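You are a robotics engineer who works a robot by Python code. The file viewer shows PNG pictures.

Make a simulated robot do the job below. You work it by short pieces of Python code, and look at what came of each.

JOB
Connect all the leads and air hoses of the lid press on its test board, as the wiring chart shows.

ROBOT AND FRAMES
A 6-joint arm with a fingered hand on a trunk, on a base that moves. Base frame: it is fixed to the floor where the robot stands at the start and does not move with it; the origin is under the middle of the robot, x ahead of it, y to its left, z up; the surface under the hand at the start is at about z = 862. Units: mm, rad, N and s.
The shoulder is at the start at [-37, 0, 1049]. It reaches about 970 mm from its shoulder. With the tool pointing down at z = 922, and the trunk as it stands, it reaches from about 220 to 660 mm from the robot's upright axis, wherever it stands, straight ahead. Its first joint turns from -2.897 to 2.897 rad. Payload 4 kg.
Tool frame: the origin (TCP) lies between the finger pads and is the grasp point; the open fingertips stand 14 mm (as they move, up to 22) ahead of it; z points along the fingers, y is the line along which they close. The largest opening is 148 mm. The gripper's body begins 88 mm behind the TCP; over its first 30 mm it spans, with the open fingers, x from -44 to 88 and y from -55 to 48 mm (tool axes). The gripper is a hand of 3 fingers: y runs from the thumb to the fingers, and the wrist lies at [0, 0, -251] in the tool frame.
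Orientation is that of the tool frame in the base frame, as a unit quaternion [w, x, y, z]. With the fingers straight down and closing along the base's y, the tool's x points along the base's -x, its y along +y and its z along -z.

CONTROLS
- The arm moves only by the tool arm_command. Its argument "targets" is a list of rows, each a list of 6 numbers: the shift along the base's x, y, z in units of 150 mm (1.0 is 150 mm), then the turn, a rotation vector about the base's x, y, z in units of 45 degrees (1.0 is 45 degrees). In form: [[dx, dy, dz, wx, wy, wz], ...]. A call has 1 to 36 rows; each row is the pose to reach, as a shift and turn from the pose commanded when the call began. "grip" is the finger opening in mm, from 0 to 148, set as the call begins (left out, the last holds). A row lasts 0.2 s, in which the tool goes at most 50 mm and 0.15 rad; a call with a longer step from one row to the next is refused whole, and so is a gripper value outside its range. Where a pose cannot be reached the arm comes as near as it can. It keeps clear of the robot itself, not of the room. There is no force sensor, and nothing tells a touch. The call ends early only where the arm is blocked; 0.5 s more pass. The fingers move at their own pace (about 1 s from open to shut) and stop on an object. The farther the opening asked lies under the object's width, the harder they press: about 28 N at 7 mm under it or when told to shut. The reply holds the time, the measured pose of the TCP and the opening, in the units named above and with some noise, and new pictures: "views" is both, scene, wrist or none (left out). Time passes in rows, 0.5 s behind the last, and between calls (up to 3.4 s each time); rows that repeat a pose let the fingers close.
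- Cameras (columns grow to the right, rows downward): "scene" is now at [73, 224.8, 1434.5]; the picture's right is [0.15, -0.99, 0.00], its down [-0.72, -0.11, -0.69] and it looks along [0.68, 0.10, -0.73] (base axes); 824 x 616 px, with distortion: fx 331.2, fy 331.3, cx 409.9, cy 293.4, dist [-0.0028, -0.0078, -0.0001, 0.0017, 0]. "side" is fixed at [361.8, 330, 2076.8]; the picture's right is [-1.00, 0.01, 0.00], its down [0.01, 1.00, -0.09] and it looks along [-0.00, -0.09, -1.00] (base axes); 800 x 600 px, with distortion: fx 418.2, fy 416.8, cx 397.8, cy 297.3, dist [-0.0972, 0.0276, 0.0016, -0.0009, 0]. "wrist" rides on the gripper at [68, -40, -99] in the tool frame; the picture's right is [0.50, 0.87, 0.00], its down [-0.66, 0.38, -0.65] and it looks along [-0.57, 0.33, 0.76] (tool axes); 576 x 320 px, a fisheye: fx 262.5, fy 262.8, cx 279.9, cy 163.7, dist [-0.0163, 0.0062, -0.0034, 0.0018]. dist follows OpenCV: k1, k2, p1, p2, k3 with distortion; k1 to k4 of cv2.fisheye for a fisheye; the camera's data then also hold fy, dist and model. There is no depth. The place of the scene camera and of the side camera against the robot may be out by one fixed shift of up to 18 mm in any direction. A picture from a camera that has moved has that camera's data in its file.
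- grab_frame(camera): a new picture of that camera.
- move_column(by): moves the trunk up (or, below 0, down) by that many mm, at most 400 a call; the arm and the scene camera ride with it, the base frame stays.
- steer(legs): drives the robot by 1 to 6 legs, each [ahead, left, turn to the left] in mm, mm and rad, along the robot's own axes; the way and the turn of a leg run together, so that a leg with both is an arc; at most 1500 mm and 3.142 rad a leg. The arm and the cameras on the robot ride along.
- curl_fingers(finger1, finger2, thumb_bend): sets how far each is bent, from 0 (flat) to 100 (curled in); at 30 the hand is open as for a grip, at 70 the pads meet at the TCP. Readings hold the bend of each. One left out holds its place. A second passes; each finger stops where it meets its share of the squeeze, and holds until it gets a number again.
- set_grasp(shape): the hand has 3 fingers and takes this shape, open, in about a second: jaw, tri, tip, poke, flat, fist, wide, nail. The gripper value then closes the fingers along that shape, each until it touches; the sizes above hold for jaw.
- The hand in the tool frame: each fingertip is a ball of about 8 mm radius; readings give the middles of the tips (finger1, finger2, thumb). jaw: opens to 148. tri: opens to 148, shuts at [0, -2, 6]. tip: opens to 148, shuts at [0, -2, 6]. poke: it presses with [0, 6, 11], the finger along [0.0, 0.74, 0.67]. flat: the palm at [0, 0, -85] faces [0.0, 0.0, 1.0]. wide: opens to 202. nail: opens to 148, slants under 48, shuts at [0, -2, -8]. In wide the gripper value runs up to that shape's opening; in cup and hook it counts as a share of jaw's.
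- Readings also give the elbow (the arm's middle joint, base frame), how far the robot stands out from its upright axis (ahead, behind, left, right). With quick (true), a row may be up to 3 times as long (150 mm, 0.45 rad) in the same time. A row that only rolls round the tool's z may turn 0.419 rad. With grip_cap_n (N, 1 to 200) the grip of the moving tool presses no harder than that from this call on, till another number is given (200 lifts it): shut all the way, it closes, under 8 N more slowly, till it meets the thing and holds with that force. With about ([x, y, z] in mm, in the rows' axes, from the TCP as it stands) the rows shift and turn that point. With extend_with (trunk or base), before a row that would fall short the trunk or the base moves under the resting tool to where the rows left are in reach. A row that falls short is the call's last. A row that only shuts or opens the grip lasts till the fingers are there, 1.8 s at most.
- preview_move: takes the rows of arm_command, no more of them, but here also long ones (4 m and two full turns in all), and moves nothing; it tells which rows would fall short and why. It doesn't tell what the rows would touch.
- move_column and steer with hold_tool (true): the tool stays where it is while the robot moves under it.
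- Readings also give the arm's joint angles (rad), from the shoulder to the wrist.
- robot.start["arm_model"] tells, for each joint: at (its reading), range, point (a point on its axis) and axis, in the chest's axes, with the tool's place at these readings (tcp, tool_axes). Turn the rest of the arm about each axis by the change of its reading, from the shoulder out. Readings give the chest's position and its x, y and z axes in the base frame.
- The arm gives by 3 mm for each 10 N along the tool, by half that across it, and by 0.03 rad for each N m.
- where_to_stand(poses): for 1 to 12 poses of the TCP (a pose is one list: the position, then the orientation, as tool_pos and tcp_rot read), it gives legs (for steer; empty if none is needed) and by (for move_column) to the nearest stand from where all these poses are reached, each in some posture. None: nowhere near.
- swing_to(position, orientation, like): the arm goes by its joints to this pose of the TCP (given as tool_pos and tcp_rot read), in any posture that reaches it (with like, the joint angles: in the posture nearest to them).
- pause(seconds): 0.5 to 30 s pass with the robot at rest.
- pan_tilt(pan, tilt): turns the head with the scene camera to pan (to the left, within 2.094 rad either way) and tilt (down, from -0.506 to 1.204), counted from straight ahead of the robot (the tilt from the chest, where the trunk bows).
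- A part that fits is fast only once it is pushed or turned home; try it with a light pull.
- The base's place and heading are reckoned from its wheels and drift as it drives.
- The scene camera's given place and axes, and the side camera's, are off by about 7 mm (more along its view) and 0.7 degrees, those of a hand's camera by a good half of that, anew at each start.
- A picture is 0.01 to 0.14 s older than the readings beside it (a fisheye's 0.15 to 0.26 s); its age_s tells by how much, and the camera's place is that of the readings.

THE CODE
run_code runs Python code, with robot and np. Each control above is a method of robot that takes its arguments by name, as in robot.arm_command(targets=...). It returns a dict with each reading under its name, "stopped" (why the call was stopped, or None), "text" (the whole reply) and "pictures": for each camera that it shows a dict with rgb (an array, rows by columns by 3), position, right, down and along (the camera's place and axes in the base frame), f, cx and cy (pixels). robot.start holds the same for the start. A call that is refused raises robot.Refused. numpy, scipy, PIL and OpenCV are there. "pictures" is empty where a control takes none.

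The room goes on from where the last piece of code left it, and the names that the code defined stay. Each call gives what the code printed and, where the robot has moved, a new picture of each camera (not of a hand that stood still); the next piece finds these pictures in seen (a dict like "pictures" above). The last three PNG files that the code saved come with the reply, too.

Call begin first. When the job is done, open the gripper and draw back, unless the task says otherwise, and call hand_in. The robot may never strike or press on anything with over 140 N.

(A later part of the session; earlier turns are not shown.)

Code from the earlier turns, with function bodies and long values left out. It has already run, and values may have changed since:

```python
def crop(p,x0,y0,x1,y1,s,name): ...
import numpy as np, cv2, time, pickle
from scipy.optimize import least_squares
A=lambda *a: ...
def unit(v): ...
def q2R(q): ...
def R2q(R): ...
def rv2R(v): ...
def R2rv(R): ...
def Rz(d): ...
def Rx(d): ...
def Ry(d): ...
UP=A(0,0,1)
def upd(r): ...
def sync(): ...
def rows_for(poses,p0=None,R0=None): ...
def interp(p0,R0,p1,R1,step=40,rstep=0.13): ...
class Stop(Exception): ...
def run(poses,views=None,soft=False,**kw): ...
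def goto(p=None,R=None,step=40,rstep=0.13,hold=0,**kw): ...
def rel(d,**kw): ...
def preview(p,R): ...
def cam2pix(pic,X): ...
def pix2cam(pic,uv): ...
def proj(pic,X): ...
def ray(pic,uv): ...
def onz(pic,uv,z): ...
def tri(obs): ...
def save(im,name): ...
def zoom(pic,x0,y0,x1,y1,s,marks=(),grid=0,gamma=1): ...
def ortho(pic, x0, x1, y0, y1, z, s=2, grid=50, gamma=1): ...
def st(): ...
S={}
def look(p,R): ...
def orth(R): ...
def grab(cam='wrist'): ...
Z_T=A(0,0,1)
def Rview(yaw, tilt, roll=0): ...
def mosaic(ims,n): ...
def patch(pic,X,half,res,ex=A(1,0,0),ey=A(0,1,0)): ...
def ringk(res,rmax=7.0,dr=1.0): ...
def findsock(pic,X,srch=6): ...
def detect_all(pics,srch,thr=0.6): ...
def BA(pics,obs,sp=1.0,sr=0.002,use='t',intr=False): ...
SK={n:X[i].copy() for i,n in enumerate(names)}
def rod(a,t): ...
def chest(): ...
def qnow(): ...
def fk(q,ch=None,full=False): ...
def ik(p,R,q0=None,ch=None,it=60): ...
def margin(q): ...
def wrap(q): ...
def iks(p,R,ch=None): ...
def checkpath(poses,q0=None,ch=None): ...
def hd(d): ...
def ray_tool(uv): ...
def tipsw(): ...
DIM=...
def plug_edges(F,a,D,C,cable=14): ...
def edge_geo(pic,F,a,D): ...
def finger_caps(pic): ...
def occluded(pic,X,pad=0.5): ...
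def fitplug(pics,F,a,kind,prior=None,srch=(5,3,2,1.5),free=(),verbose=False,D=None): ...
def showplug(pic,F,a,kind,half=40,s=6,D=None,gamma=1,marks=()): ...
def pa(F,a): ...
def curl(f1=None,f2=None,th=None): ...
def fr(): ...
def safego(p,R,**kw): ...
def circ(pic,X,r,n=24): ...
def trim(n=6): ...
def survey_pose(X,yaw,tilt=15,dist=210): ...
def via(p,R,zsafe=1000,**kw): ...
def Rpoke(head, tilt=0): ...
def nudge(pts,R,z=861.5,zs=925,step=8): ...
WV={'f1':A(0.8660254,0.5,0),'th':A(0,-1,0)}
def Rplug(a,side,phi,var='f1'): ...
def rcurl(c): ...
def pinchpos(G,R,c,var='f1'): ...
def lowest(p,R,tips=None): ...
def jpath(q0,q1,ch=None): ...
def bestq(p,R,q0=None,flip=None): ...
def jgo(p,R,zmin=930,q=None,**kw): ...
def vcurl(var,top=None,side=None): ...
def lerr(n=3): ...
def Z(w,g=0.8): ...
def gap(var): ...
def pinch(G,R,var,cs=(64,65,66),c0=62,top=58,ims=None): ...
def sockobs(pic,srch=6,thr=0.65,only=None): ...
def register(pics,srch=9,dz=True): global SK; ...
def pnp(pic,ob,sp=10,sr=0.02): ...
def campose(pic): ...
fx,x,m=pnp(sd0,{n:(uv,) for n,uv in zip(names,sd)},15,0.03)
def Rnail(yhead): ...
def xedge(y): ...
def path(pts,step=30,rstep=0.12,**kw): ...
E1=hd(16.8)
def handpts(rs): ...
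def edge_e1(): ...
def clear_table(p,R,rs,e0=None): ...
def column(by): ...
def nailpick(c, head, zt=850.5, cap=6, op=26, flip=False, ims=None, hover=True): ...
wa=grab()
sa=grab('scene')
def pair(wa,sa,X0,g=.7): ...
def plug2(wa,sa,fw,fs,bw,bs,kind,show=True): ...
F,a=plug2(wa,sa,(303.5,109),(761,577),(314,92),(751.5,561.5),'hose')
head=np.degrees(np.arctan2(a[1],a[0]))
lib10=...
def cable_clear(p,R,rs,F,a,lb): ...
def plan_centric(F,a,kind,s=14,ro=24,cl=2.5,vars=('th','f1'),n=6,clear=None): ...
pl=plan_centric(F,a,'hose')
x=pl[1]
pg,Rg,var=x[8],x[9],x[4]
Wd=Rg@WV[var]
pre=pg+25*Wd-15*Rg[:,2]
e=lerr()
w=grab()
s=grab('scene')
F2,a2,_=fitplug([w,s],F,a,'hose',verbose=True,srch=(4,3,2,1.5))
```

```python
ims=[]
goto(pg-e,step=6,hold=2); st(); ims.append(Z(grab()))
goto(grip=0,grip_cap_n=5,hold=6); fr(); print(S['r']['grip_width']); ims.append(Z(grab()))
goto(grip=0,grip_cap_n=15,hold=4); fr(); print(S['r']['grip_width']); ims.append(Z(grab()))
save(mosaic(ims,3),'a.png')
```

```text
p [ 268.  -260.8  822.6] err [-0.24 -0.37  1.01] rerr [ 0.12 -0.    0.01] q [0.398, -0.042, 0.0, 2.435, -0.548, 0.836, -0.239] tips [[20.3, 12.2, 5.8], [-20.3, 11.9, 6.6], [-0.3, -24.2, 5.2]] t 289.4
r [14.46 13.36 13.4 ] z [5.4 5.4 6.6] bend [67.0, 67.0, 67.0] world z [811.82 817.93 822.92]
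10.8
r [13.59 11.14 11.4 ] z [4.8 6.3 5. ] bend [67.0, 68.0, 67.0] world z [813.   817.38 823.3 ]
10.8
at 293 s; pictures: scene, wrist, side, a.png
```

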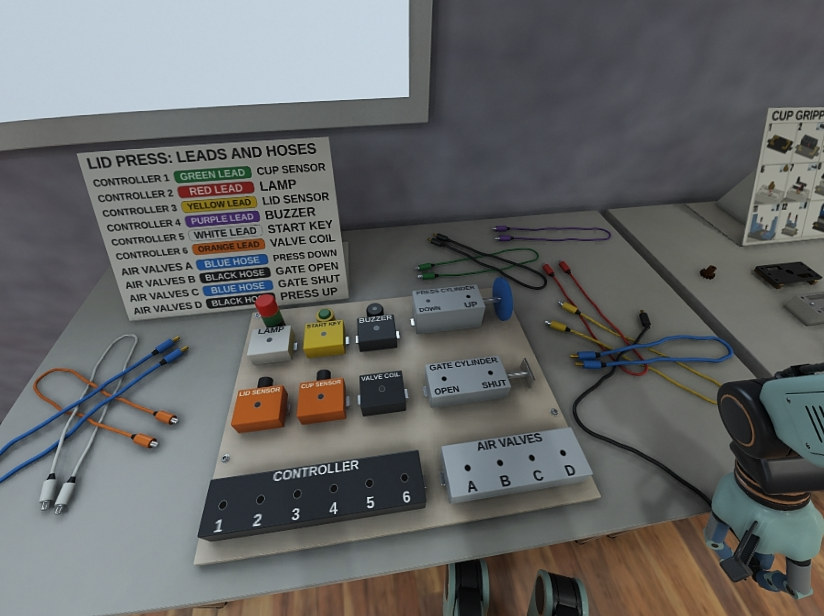

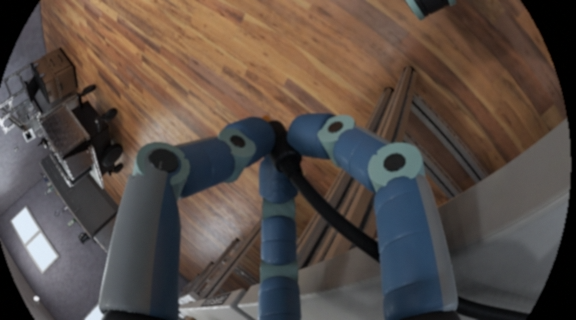

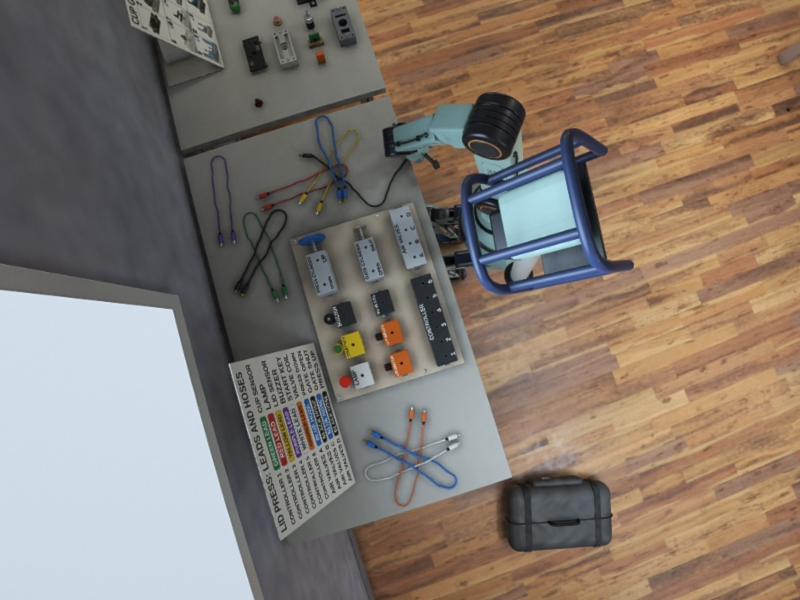

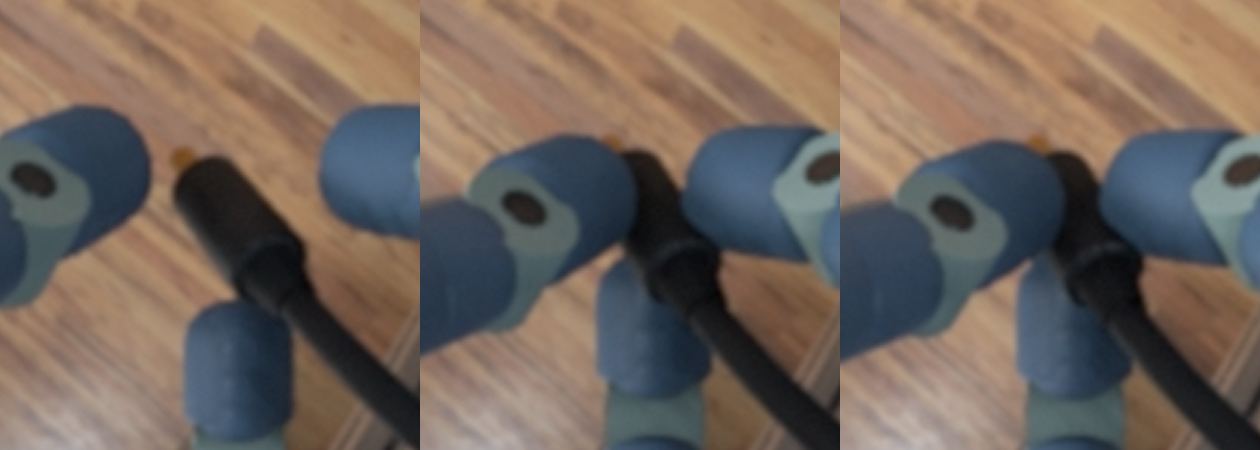

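```python
lib11=r'''
def intool(pic):
    C,R=campose(pic); q=dict(pic); q['fix']=(pic['tR'].T@(C-pic['tp']),pic['tR'].T@R); q['tp']=np.zeros(3); q['tR']=np.eye(3); return q
'''
open('lib11.py','w').write(lib11); exec(lib11)
safego(S['cp']+A(5,0,70),S['cR'],step=20)
safego([340,-220,960],Rplug(hd(-150),UP,75,'th'),step=25); st()
column(100)
R=Rplug(hd(-150),UP,90,'th'); print(iks(SK['D']+A(0,0,25),R))
safego([400,-120,1000],R,step=25,hold=2); st()
w=grab(); s=grab('scene'); wi,si=intool(w),intool(s)
save(pair(wi,si,A(0,0,15)),'a.png')
```

```text
p [ 340.2 -218.7  958.6] err [ 0.2  1.3 -1.4] rerr [0.11 0.18 0.07] q [0.438, -0.225, 0.0, 2.072, -0.129, 1.255, -0.913] tips [[12.2, 6.7, 5.7], [-10.2, 6.3, 6.4], [-0.9, -11.0, 5.2]] t 296.0
[32.4, -61.3, 1053.0] [-199.0, 118.0]
[array([-0.19, -0.16,  2.45, -0.05,  0.67, -0.3 ]), array([-0.19, -0.16,  2.45,  3.09, -0.67,  2.84])]
p [ 399.1 -118.9 1001.2] err [-0.9  1.1  1.2] rerr [-0.21 -0.14  0.25] q [0.187, -0.178, 0.0, 2.189, 0.035, 0.953, -0.731] tips [[12.1, 7.3, 6.3], [-10.2, 6.3, 6.4], [0.3, -9.6, 4.8]] t 299.8
at 300 s; pictures: scene, wrist, side, a.png
```

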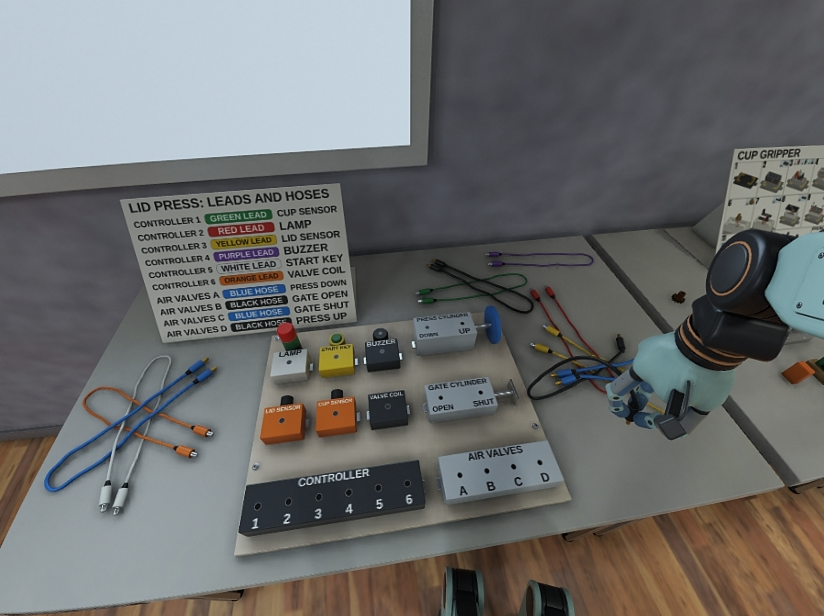

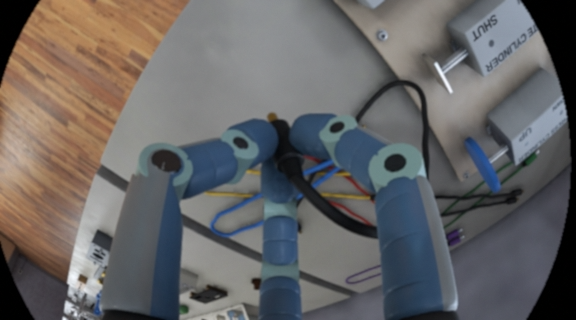

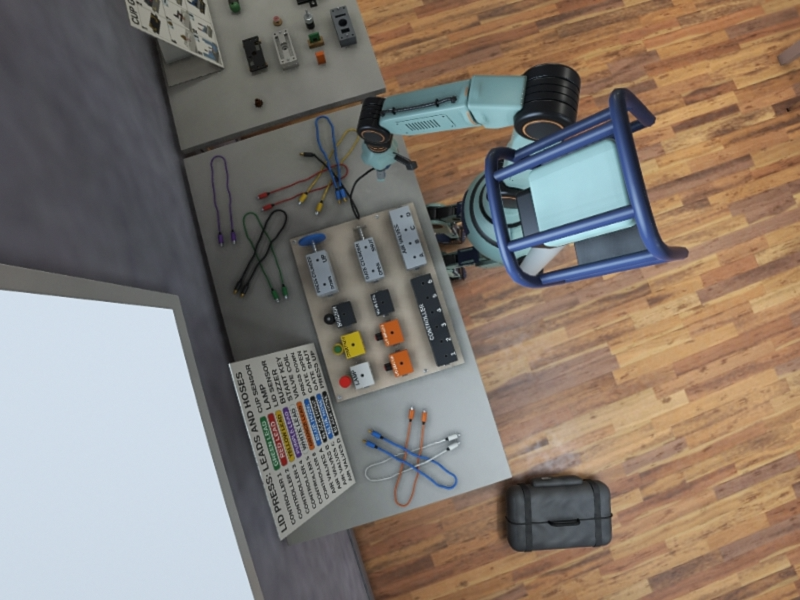

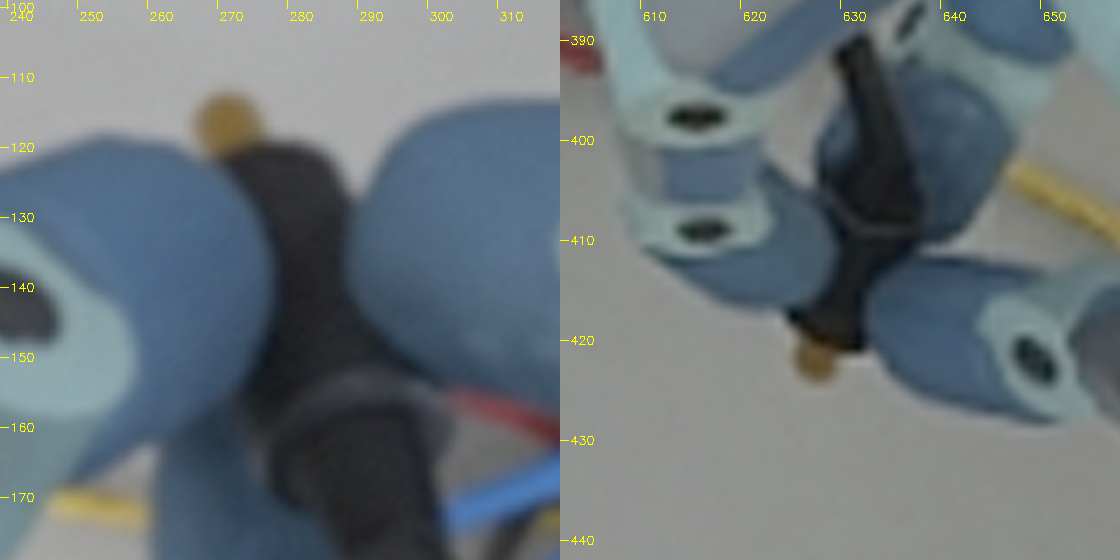

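```python
T1,e1=tri([(wi,(271.5,117)),(si,(627.6,421.8))]); B1,e2=tri([(wi,(289.5,164.5)),(si,(633,405.5))]); print(T1,e1,B1,e2,np.linalg.norm(T1-B1))
a=unit(T1-B1); Ft,at,D=fitplug([wi,si],T1-9.5*a,a,'hose',verbose=True,srch=(2,1.5,1.5)); print(Ft,at,a,np.degrees(np.arccos(at[2])))
save(np.hstack([showplug(wi,Ft,at,'hose',gamma=0.7),showplug(si,Ft,at,'hose',gamma=0.7,half=24,s=10)]),'a.png')
print(campose(wi)[0],campose(si)[0])
```

```text
[-0.43 -4.7  32.37] [0.88 0.88] [-1.73  6.35  0.4 ] [0.08 0.08] 33.85287060261424
cost 10.6 n 41 {}
[-0.26 -1.83 23.63] [ 0.1  -0.4   0.91] [ 0.04 -0.33  0.94] 24.11845082422501
[ 67.59 -39.29 -94.95] [ 361.82  -70.91 -443.94]
at 300 s; pictures: a.png
```

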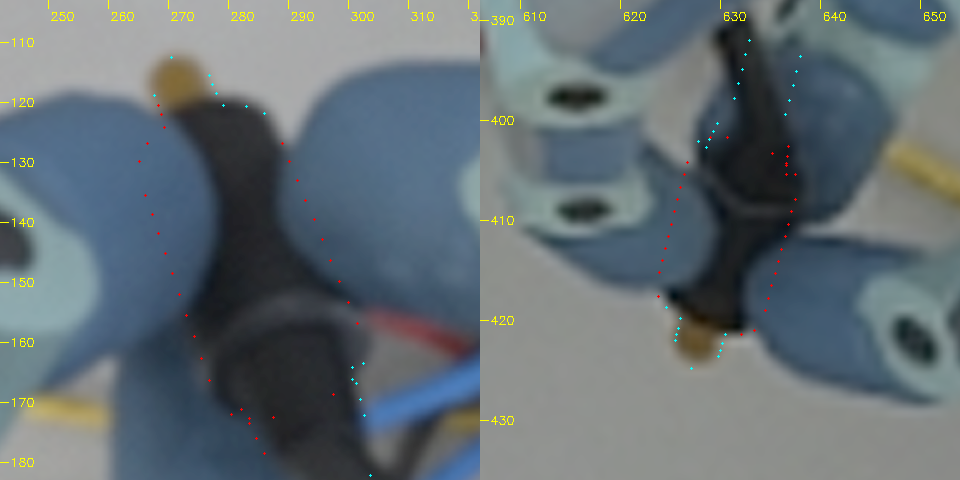

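```python
lib12=r'''
def inhand(obs,kind,tips):
    # obs: list of (picture in tool frame, pin-tip ball pixel, back-face centre pixel)
    D=DIM[kind]; L=D['lb']+D['lp']-D['rp']; cen=A(tips).mean(0)
    def f(x):
        T,B=x[:3],x[3:6]; r=[(np.linalg.norm(T-B)-L)/0.4]; k=6
        for pic,t,b in obs:
            sh=np.zeros(3); sg=0.35
            if pic['cam']!='wrist': sh=x[k:k+3]; k+=3; r+=list(sh/1.0); sg=0.45
            for X,uv in((T,t),(B,b)):
                if uv is None: continue
                C,d=ray(pic,uv); v=X+sh-C; r+=list((v-d[0]*(d[0]@v))/sg)
        a=unit(T-B); v=cen-B; r+=list((v-a*(a@v))/1.3); return A(r)
    s=least_squares(f,np.r_[0,0,32,0,0,0,np.zeros(3*sum(o[0]['cam']!='wrist' for o in obs))])
    T,B=s.x[:3],s.x[3:6]; a=unit(T-B); cov=np.linalg.inv(s.jac.T@s.jac)
    print('tip',T,'back',B,'axis',a,'tilt %.1f cost %.1f'%(np.degrees(np.arccos(a[2])),s.cost),'sd',np.sqrt(np.diag(cov))[:3])
    H['T']=T+a*D['rp']; H['a']=a; H['kind']=kind; return T,a
def upright(R,a=None):
    v=R@(H['a'] if a is None else a); ax=np.cross(v,-UP); s=np.linalg.norm(ax)
    return rv2R(ax/max(s,1e-9)*np.arctan2(s,-v[2]))@R
def overpose(n,h,R): return SK[n]+A(0,0,h)-R@H['T']
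def sockerr(w,n,verbose=True):
    ob=sockobs(w,5,0.6); ob={k:v for k,v in ob.items() if np.linalg.norm(SK[k]-SK[n])<150}
    if not ob: print('no sockets seen'); return None
    def f(x):
        r=[(proj(w,SK[k]+x[:3]+np.cross([0,0,x[3]/100],SK[k]-SK[n]))[0]-v[0])/(0.25+np.linalg.norm(SK[k]-SK[n])/200) for k,v in ob.items()]
        return np.r_[np.concatenate(r),x[:3]/A(6,6,1.5),x[3]/0.4]
    s=least_squares(f,np.zeros(4),loss='soft_l1',f_scale=1.5)
    if verbose: print('seen',{k:round(v[1],2) for k,v in ob.items()},'shift',s.x,'cost %.1f'%s.cost)
    return s.x[:3]
def miss(w,n):
    # socket minus pin tip, in the world, as the hand camera sees it
    d=sockerr(w,n)
    return None if d is None else SK[n]+d-(w['tp']+w['tR']@H['T'])
def Zs(w,n=None,g=0.75,s=5,h=36,d=None):
    c=proj(intool(w),H['T'])[0]; mk=[c]
    if n: mk.append(proj(w,SK[n]+(0 if d is None else d))[0])
    x,y=int(c[0]),int(c[1]); return zoom(w,x-h,y-h,x+h,y+h,s,gamma=g,marks=mk if n else (),grid=10 if n else 0)
'''
open('lib12.py','w').write(lib12); exec(lib12); H={}
inhand([(wi,(271.5,117),(289.5,164.5)),(si,(627.6,421.8),(633,405.5))],'hose',w['tips'])
Ri=upright(S['cR']); print(iks(overpose('D',0,Ri),Ri))
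safego(overpose('D',70,Ri),Ri,step=25); safego(overpose('D',25,Ri),Ri,step=15,hold=2); st()
w=grab(); m=miss(w,'D'); print(m)
s=grab('scene')
save(np.hstack([Zs(w,'D',s=7,h=40),Zs(s,'D',s=10,h=28)]),'a.png')
```

```text
tip [ 2.01 -6.21 28.66] back [ 0.79  4.64 -2.83] axis [ 0.04 -0.33  0.94] tilt 19.1 cost 1.8 sd [0.77 0.47 1.25]
[array([-0.07, -0.35,  2.68,  0.3 ,  0.33, -0.73]), array([-0.07, -0.35,  2.68, -2.84, -0.33,  2.42])]
path not ok True 0.006197929045751227 0.13058496024248178 [-0.08 -0.53  2.56  0.16  0.62 -0.57]
Traceback (most recent call last):
  File "code50", line 44, in <module>
    safego(overpose('D',70,Ri),Ri,step=25); safego(overpose('D',25,Ri),Ri,step=15,hold=2); st()
    ~~~~~~^^^^^^^^^^^^^^^^^^^^^^^^^^^^^^^^
  File "code16", line 11, in safego
    if not ok or m<0.03 or dq>0.5: print('path not ok',ok,m,dq,qs[-1]); raise Stop()
                                                                        ^^^^^^^^^^^^
Stop
at 300 s; pictures: none, as the robot has not moved
```

```python
def drive(dx,dy,dth=0,hold=True):
    # dx,dy in the floor frame
    th=S['r']['robot x, y, heading'][2]; c,s=np.cos(th),np.sin(th)
    legs=[[c*dx+s*dy,-s*dx+c*dy,0]] if (dx or dy) else []
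    if dth: legs.append([0,0,dth])
    r=upd(robot.steer(legs=[[float(v) for v in l] for l in legs],hold_tool=hold)); sync(); print(r['robot x, y, heading'],r['tool_pos'],r['joint angles'])
drive(-90,0)
Ri=upright(S['cR']); print(iks(overpose('D',0,Ri),Ri))
safego(overpose('D',70,Ri),Ri,step=25); safego(overpose('D',28,Ri),Ri,step=15,hold=2); st()
w=grab(); m=miss(w,'D'); print(m)
s=grab('scene')
save(np.hstack([Zs(w,'D',s=7,h=40),Zs(s,'D',s=10,h=28)]),'a.png')
```

```text
[6.1, -60.3, -0.005] [398.0, -117.1, 1001.6] [0.143, 0.04, 0.0, 1.913, 0.026, 1.011, -0.682]
[array([-0.04, -0.12,  2.44,  0.33,  0.35, -0.78]), array([-0.05, -0.12,  2.44, -2.81, -0.35,  2.37])]
p [343.6 -15.1 959.1] err [-0.76  0.1   1.67] rerr [ 0.1   0.04 -0.25] q [-0.045, -0.188, 0.0, 2.4, 0.26, 0.45, -0.696] tips [[9.0, 5.3, 3.4], [-7.8, 4.1, 4.0], [0.2, -16.6, 6.7]] t 309.9
seen {'C': 1.0, 'D': 0.99} shift [-1.63  2.37 -0.11 -0.  ] cost 0.1
[ -0.93   2.17 -29.79]
at 310 s; pictures: scene, wrist, side, a.png
```

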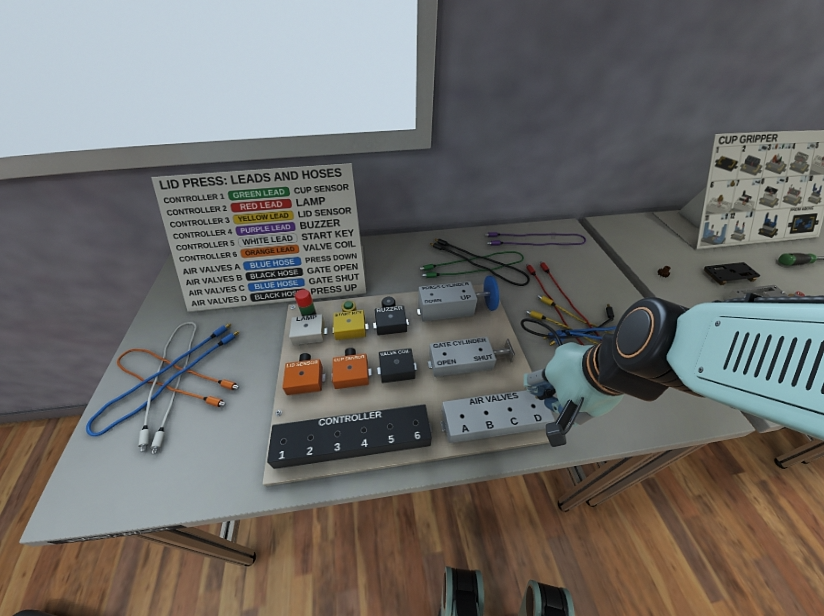

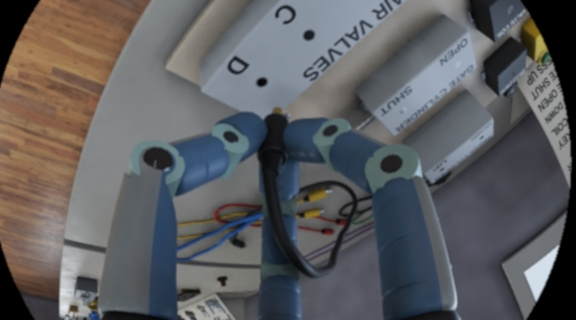

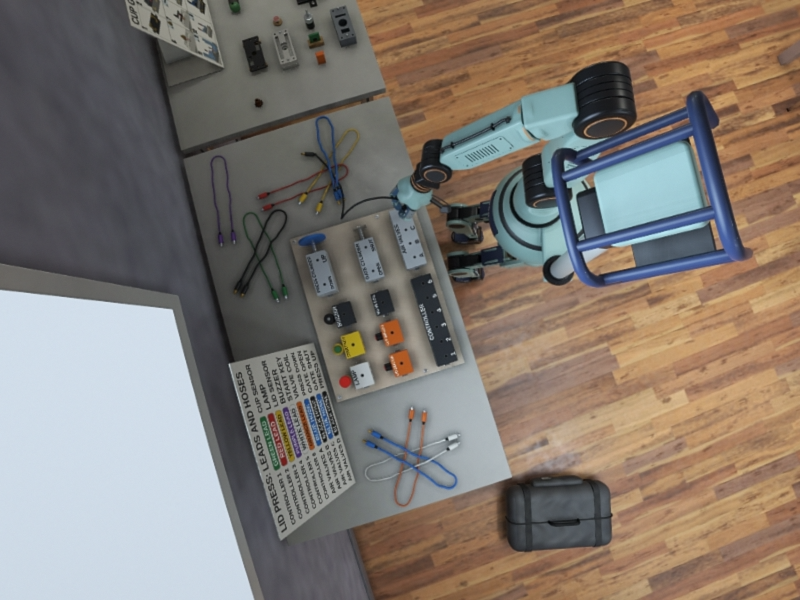

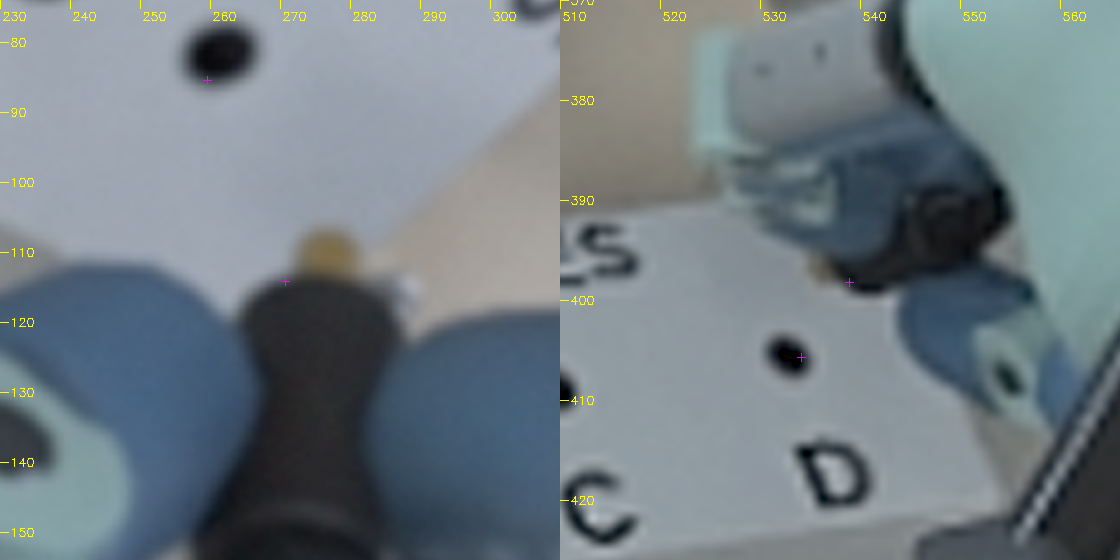

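```python
ims=[]
for i in range(3):
    goto(hold=4); w=grab(); fr(); ims.append(zoom(w,245,90,315,190,6,gamma=0.6,grid=10))
s=grab('scene')
save(mosaic(ims,3),'a.png')
```

```text
r [10.44  8.94 16.6 ] z [3.4 5.4 6.7] bend [70.0, 70.0, 66.0] world z [957.4  955.53 947.46]
r [10.44  8.94 16.  ] z [3.4 5.4 6.5] bend [70.0, 70.0, 66.0] world z [957.4  955.53 947.83]
r [10.44  8.94 16.  ] z [3.4 5.4 6.5] bend [70.0, 70.0, 66.0] world z [957.4  955.53 947.83]
at 313 s; pictures: scene, wrist, side, a.png
```

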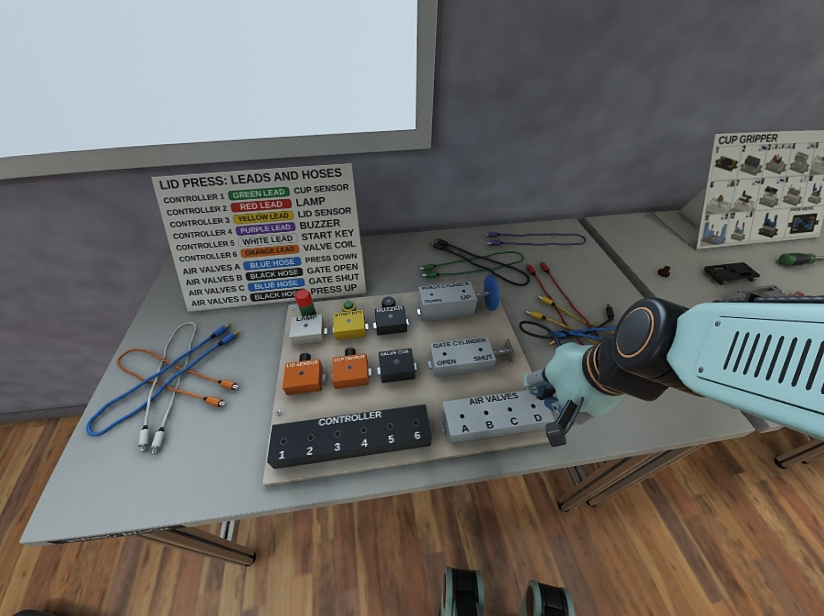

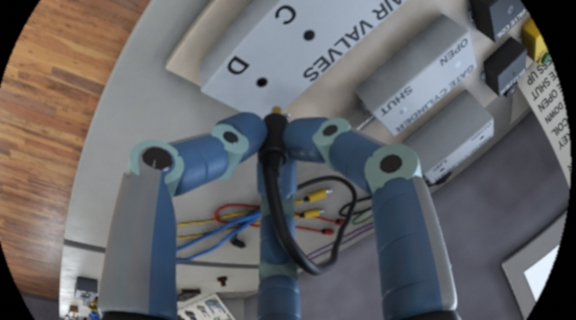

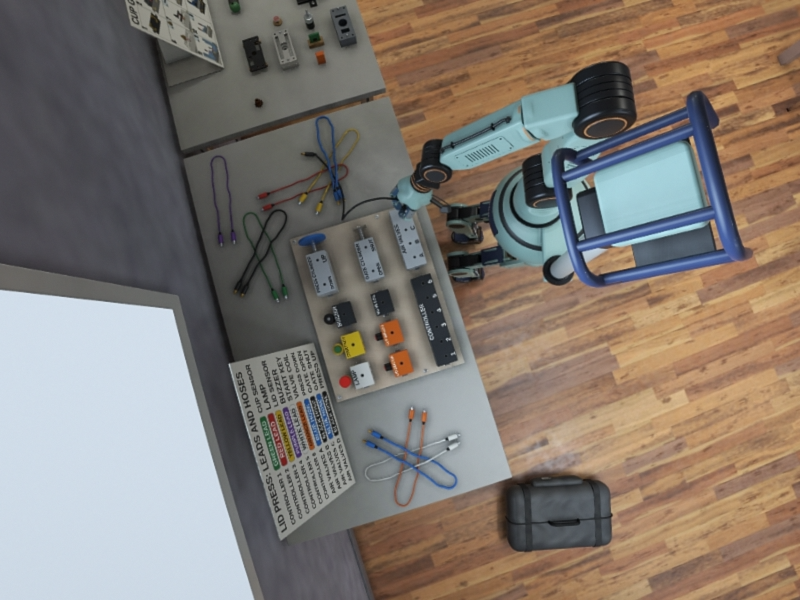

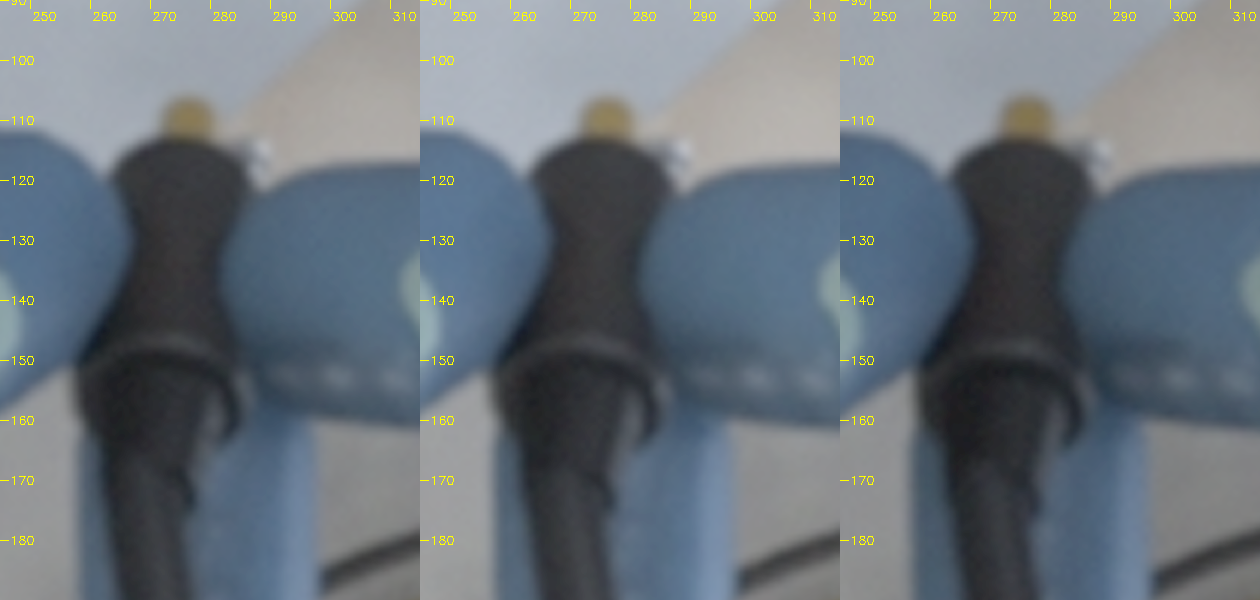

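```python
wi,si=intool(w),intool(s)
inhand([(wi,(276.3,110.3),(271.3,158))],'hose',w['tips'])
inhand([(wi,(276.3,110.3),(271.3,158)),(si,(536.5,397),(548.5,392.5))],'hose',w['tips'])
d=sockerr(w,'D'); SK={k:v+d*A(1,1,0) for k,v in SK.items()}
Ri=upright(S['cR']); print(iks(overpose('D',0,Ri),Ri))
safego(overpose('D',20,Ri),Ri,step=15,hold=2); st()
w=grab(); m=miss(w,'D'); print(m)
s=grab('scene')
save(np.hstack([zoom(w,245,70,315,180,6,gamma=0.6,grid=10),Zs(s,'D',s=10,h=33)]),'a.png')
```

```text
tip [ 5.59 -5.46 31.7 ] back [-1.6  -3.56 -0.76] axis [ 0.22 -0.06  0.97] tilt 12.9 cost 0.9 sd [0.79 0.52 1.39]
tip [ 5.39 -5.16 31.59] back [-1.03 -3.99 -1.2 ] axis [ 0.19 -0.04  0.98] tilt 11.3 cost 3.2 sd [0.74 0.46 1.3 ]
seen {'C': 0.99, 'D': 0.99} shift [-1.55  2.34  0.09  0.01] cost 0.1
[array([-0.28, -0.01,  2.25, -0.36,  0.67, -0.01]), array([-0.28, -0.01,  2.25,  2.78, -0.67,  3.13])]
p [350.7  -9.  953.7] err [ 2.35 -1.48  1.24] rerr [-0.18 -0.17 -0.  ] q [-0.279, -0.052, 0.0, 2.227, -0.344, 0.733, -0.038] tips [[9.0, 5.3, 3.4], [-8.3, 3.5, 5.4], [0.5, -16.0, 6.5]] t 314.5
seen {'C': 0.99, 'D': 0.99, 'SHUT': 0.99} shift [ 1.81 -0.9  -0.07  0.01] cost 0.1
[ -0.63   0.68 -21.32]
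at 314 s; pictures: scene, wrist, side, a.png
```

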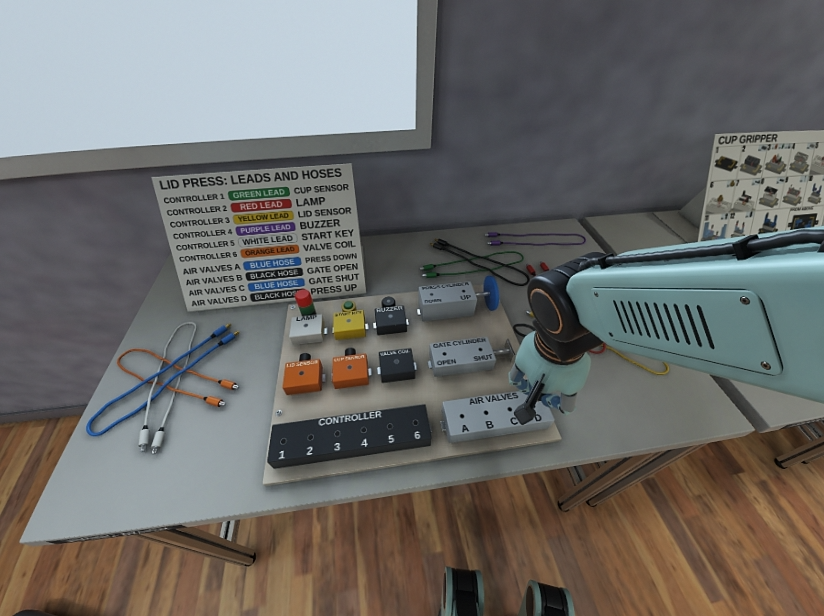

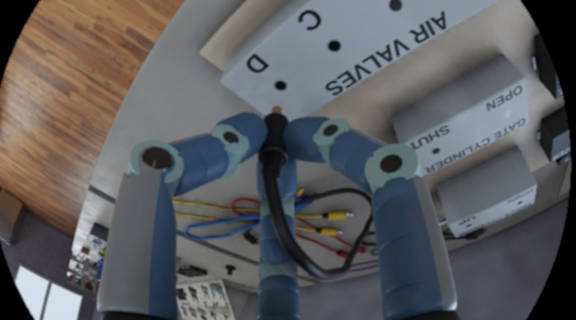

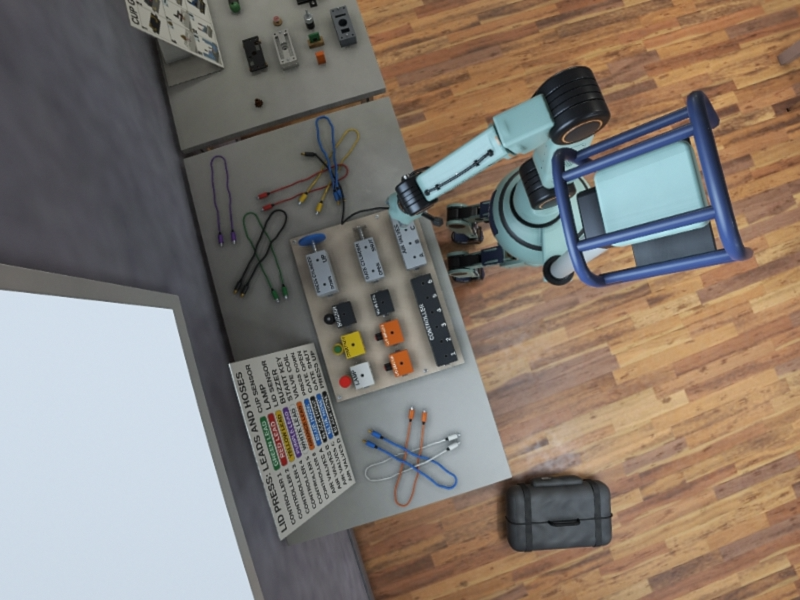

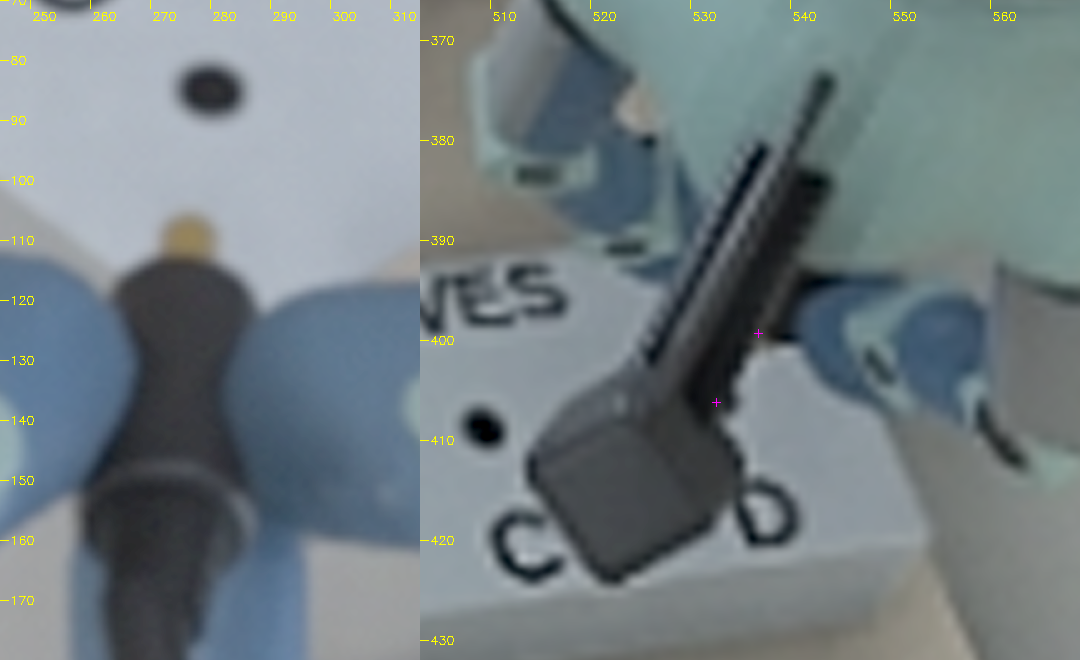

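```python
ims=[]
def Zi(w): return zoom(w,246,78,312,178,4,gamma=0.6)
rel([m[0],m[1],m[2]+12],step=5,hold=2); w=grab(); m=miss(w,'D'); print(m); ims.append(Zi(w))
h=-m[2]; rel([m[0],m[1],0]); z0=S['cp'][2]-h
for hh in (5,1,-2,-5):
    goto([S['cp'][0],S['cp'][1],z0+hh],step=3,hold=2); w=grab(); ims.append(Zi(w)); print(hh,S['p']-S['cp'],miss(w,'D'))
save(mosaic(ims,5),'a.png')
```

```text
seen {'B': 0.98, 'C': 0.99, 'D': 0.97} shift [ 0.28  0.97 -0.26  0.  ] cost 0.0
[  0.94  -1.12 -11.39]
seen {'B': 0.99, 'C': 0.99, 'D': 0.81, 'SHUT': 0.99} shift [ 1.84 -0.09 -0.79  0.07] cost 0.2
5 [ 0.94 -0.44  0.56] [ 0.44  0.81 -5.63]
seen {'B': 0.99, 'C': 0.99, 'SHUT': 0.99} shift [ 0.18  0.13 -0.04 -0.09] cost 0.1
1 [-0.76 -0.44  0.66] [ 0.6   0.98 -0.98]
seen {'B': 0.99, 'C': 0.99, 'SHUT': 0.99} shift [ 1.13 -0.4  -0.13  0.01] cost 0.0
-2 [ 0.94 -0.04  0.76] [-0.23  0.1   1.83]
seen {'B': 0.99, 'C': 0.98} shift [-0.07  1.04 -0.7  -0.02] cost 0.2
-5 [-0.16  1.56  0.56] [-0.27 -0.11  4.46]
at 319 s; pictures: scene, wrist, side, a.png
```

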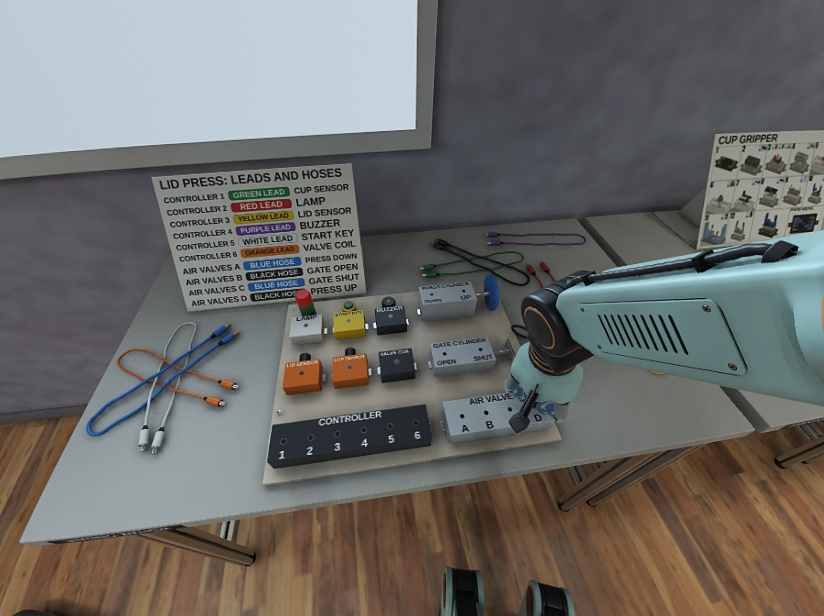

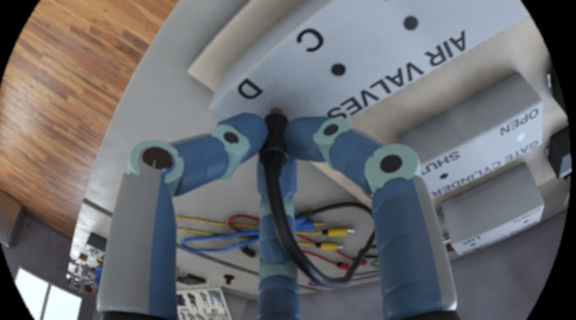

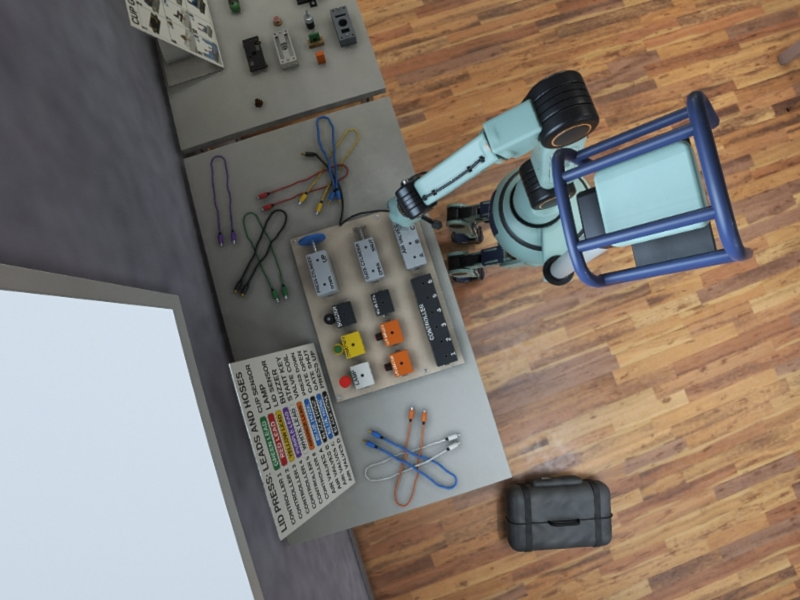

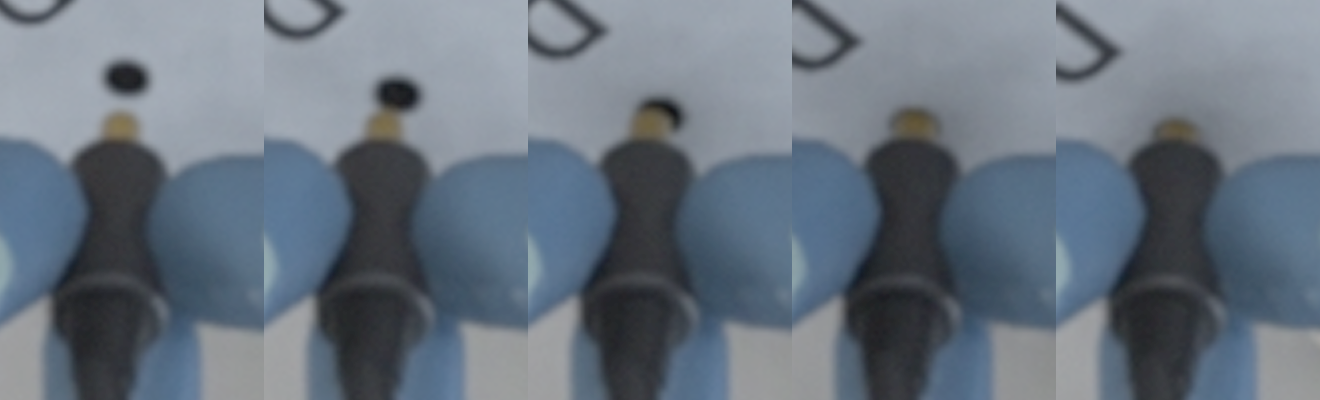

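```python
ims=[]
for hh in (-8,-10,-12,-14,-16):
    goto([S['cp'][0],S['cp'][1],z0+hh],step=3,hold=2); w=grab(); ims.append(Zi(w)); print(hh,S['p']-S['cp'],miss(w,'D')); fr()
save(mosaic(ims,5),'a.png')
```

```text
seen {'B': 0.99, 'C': 0.99, 'SHUT': 0.99} shift [ 0.88 -0.17 -0.85  0.01] cost 0.2
-8 [0.64 0.56 1.36] [-0.17 -0.25  6.51]
r [10.4   8.94 15.  ] z [4.7 5.4 5.8] bend [69.0, 70.0, 66.0] world z [918.85 921.54 918.81]
seen {'B': 0.98, 'C': 0.99, 'SHUT': 0.99} shift [ 0.05 -0.52  0.36  0.02] cost 0.1
-10 [-0.26 -0.44  3.76] [-0.06  0.38  7.32]
r [ 9.72  8.94 15.  ] z [3.5 5.4 5.8] bend [69.0, 70.0, 66.0] world z [920.64 921.94 919.16]
seen {'B': 0.99, 'C': 0.99, 'SHUT': 0.99} shift [ 1.25  0.65 -0.08  0.05] cost 0.1
-12 [1.04 0.96 4.56] [-0.25  0.17  8.09]
r [ 9.72  8.94 15.  ] z [3.5 5.4 5.8] bend [69.0, 70.0, 66.0] world z [919.44 920.74 917.96]
seen {'B': 0.99, 'C': 0.99, 'SHUT': 0.99} shift [ 2.1  -0.03  0.34  0.01] cost 0.1
-14 [1.84 0.26 5.86] [-0.21  0.16  9.21]
r [ 9.72  8.94 15.  ] z [3.5 5.4 5.8] bend [70.0, 70.0, 66.0] world z [918.74 920.04 917.26]
seen {'B': 0.98, 'C': 0.98, 'SHUT': 0.99} shift [-0.14  0.99 -1.23 -0.02] cost 0.4
-16 [-0.06  1.26  5.36] [-0.53  0.19 10.13]
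r [ 9.72  8.94 15.  ] z [3.5 5.4 5.8] bend [70.0, 70.0, 66.0] world z [916.24 917.54 914.76]
at 323 s; pictures: scene, wrist, side, a.png
```

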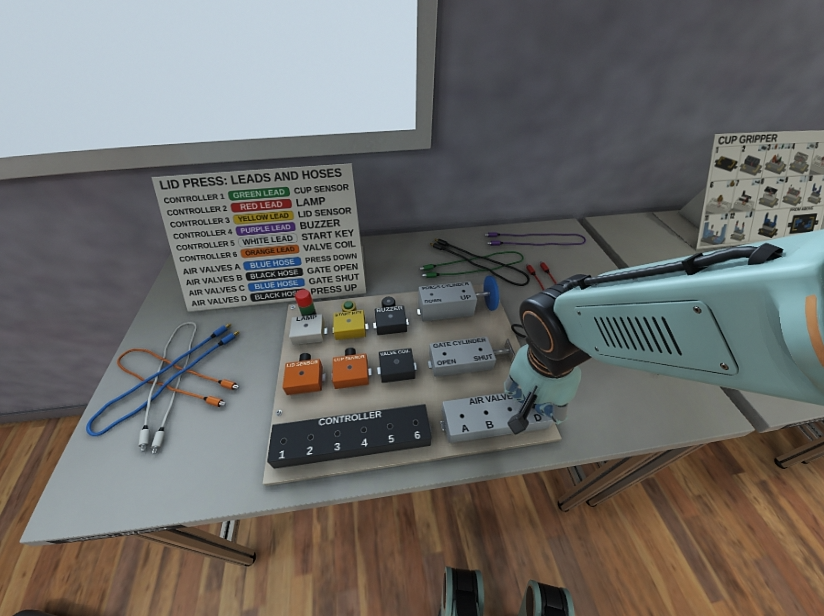

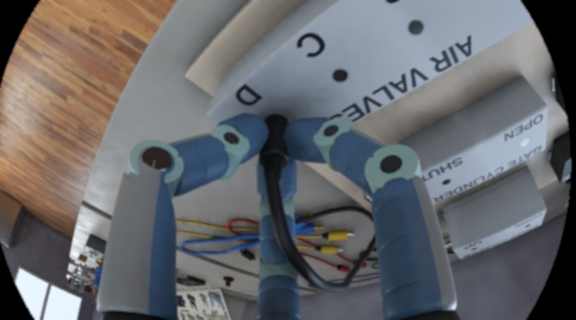

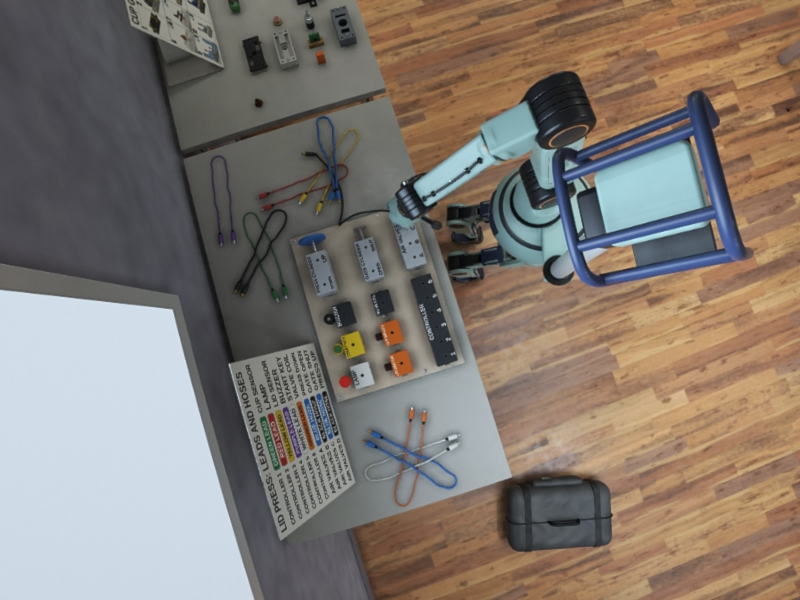

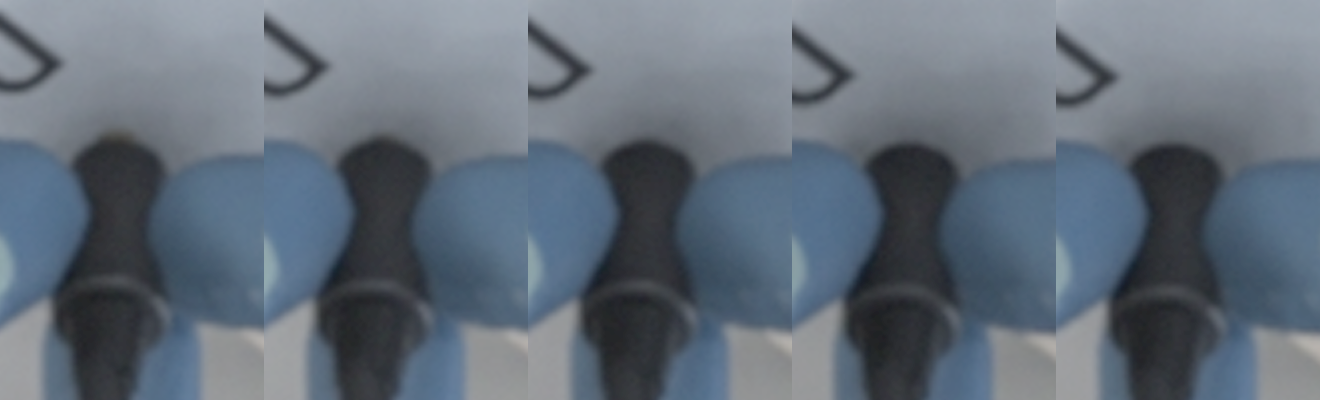

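```python
ims=[]
for hh in (-18,-20,-22,-24):
    goto([S['cp'][0],S['cp'][1],z0+hh],step=3,hold=2); w=grab(); ims.append(Zi(w)); print(hh,S['p']-S['cp'],miss(w,'D')); fr()
    if (S['p']-S['cp'])[2]>10: break
save(mosaic(ims,4),'a.png')
```

```text
seen {'B': 0.98, 'C': 0.99, 'SHUT': 0.99} shift [1.63 0.25 0.06 0.06] cost 0.1
-18 [1.94 0.46 5.76] [-0.77  0.21 13.03]
r [ 9.72  9.33 15.  ] z [3.5 4.3 5.8] bend [70.0, 70.0, 65.0] world z [914.64 917.15 913.16]
seen {'B': 0.98, 'C': 0.98, 'SHUT': 0.99} shift [ 1.54  0.33 -0.36  0.05] cost 0.2
-20 [1.94 0.46 6.16] [-0.83  0.33 14.2 ]
r [ 9.72  9.33 15.  ] z [3.5 4.3 5.8] bend [70.0, 70.0, 65.0] world z [913.04 915.55 911.56]
seen {'B': 0.97, 'C': 0.98, 'SHUT': 0.99} shift [1.92 0.15 0.   0.05] cost 0.1
-22 [ 2.44 -0.14  7.96] [-0.99  0.73 14.77]
r [ 9.72  9.33 14.7 ] z [3.5 4.3 5.1] bend [70.0, 70.0, 65.0] world z [912.85 915.36 912.04]
seen {'B': 0.98, 'C': 0.98, 'SHUT': 0.99} shift [-0.23 -0.41  0.5   0.02] cost 0.2
-24 [-0.06 -0.94  9.86] [-0.62  0.99 15.36]
r [ 9.72  8.95 14.7 ] z [3.4 4.8 5.9] bend [70.0, 70.0, 66.0] world z [913.1  914.64 911.19]
at 326 s; pictures: scene, wrist, side, a.png
```

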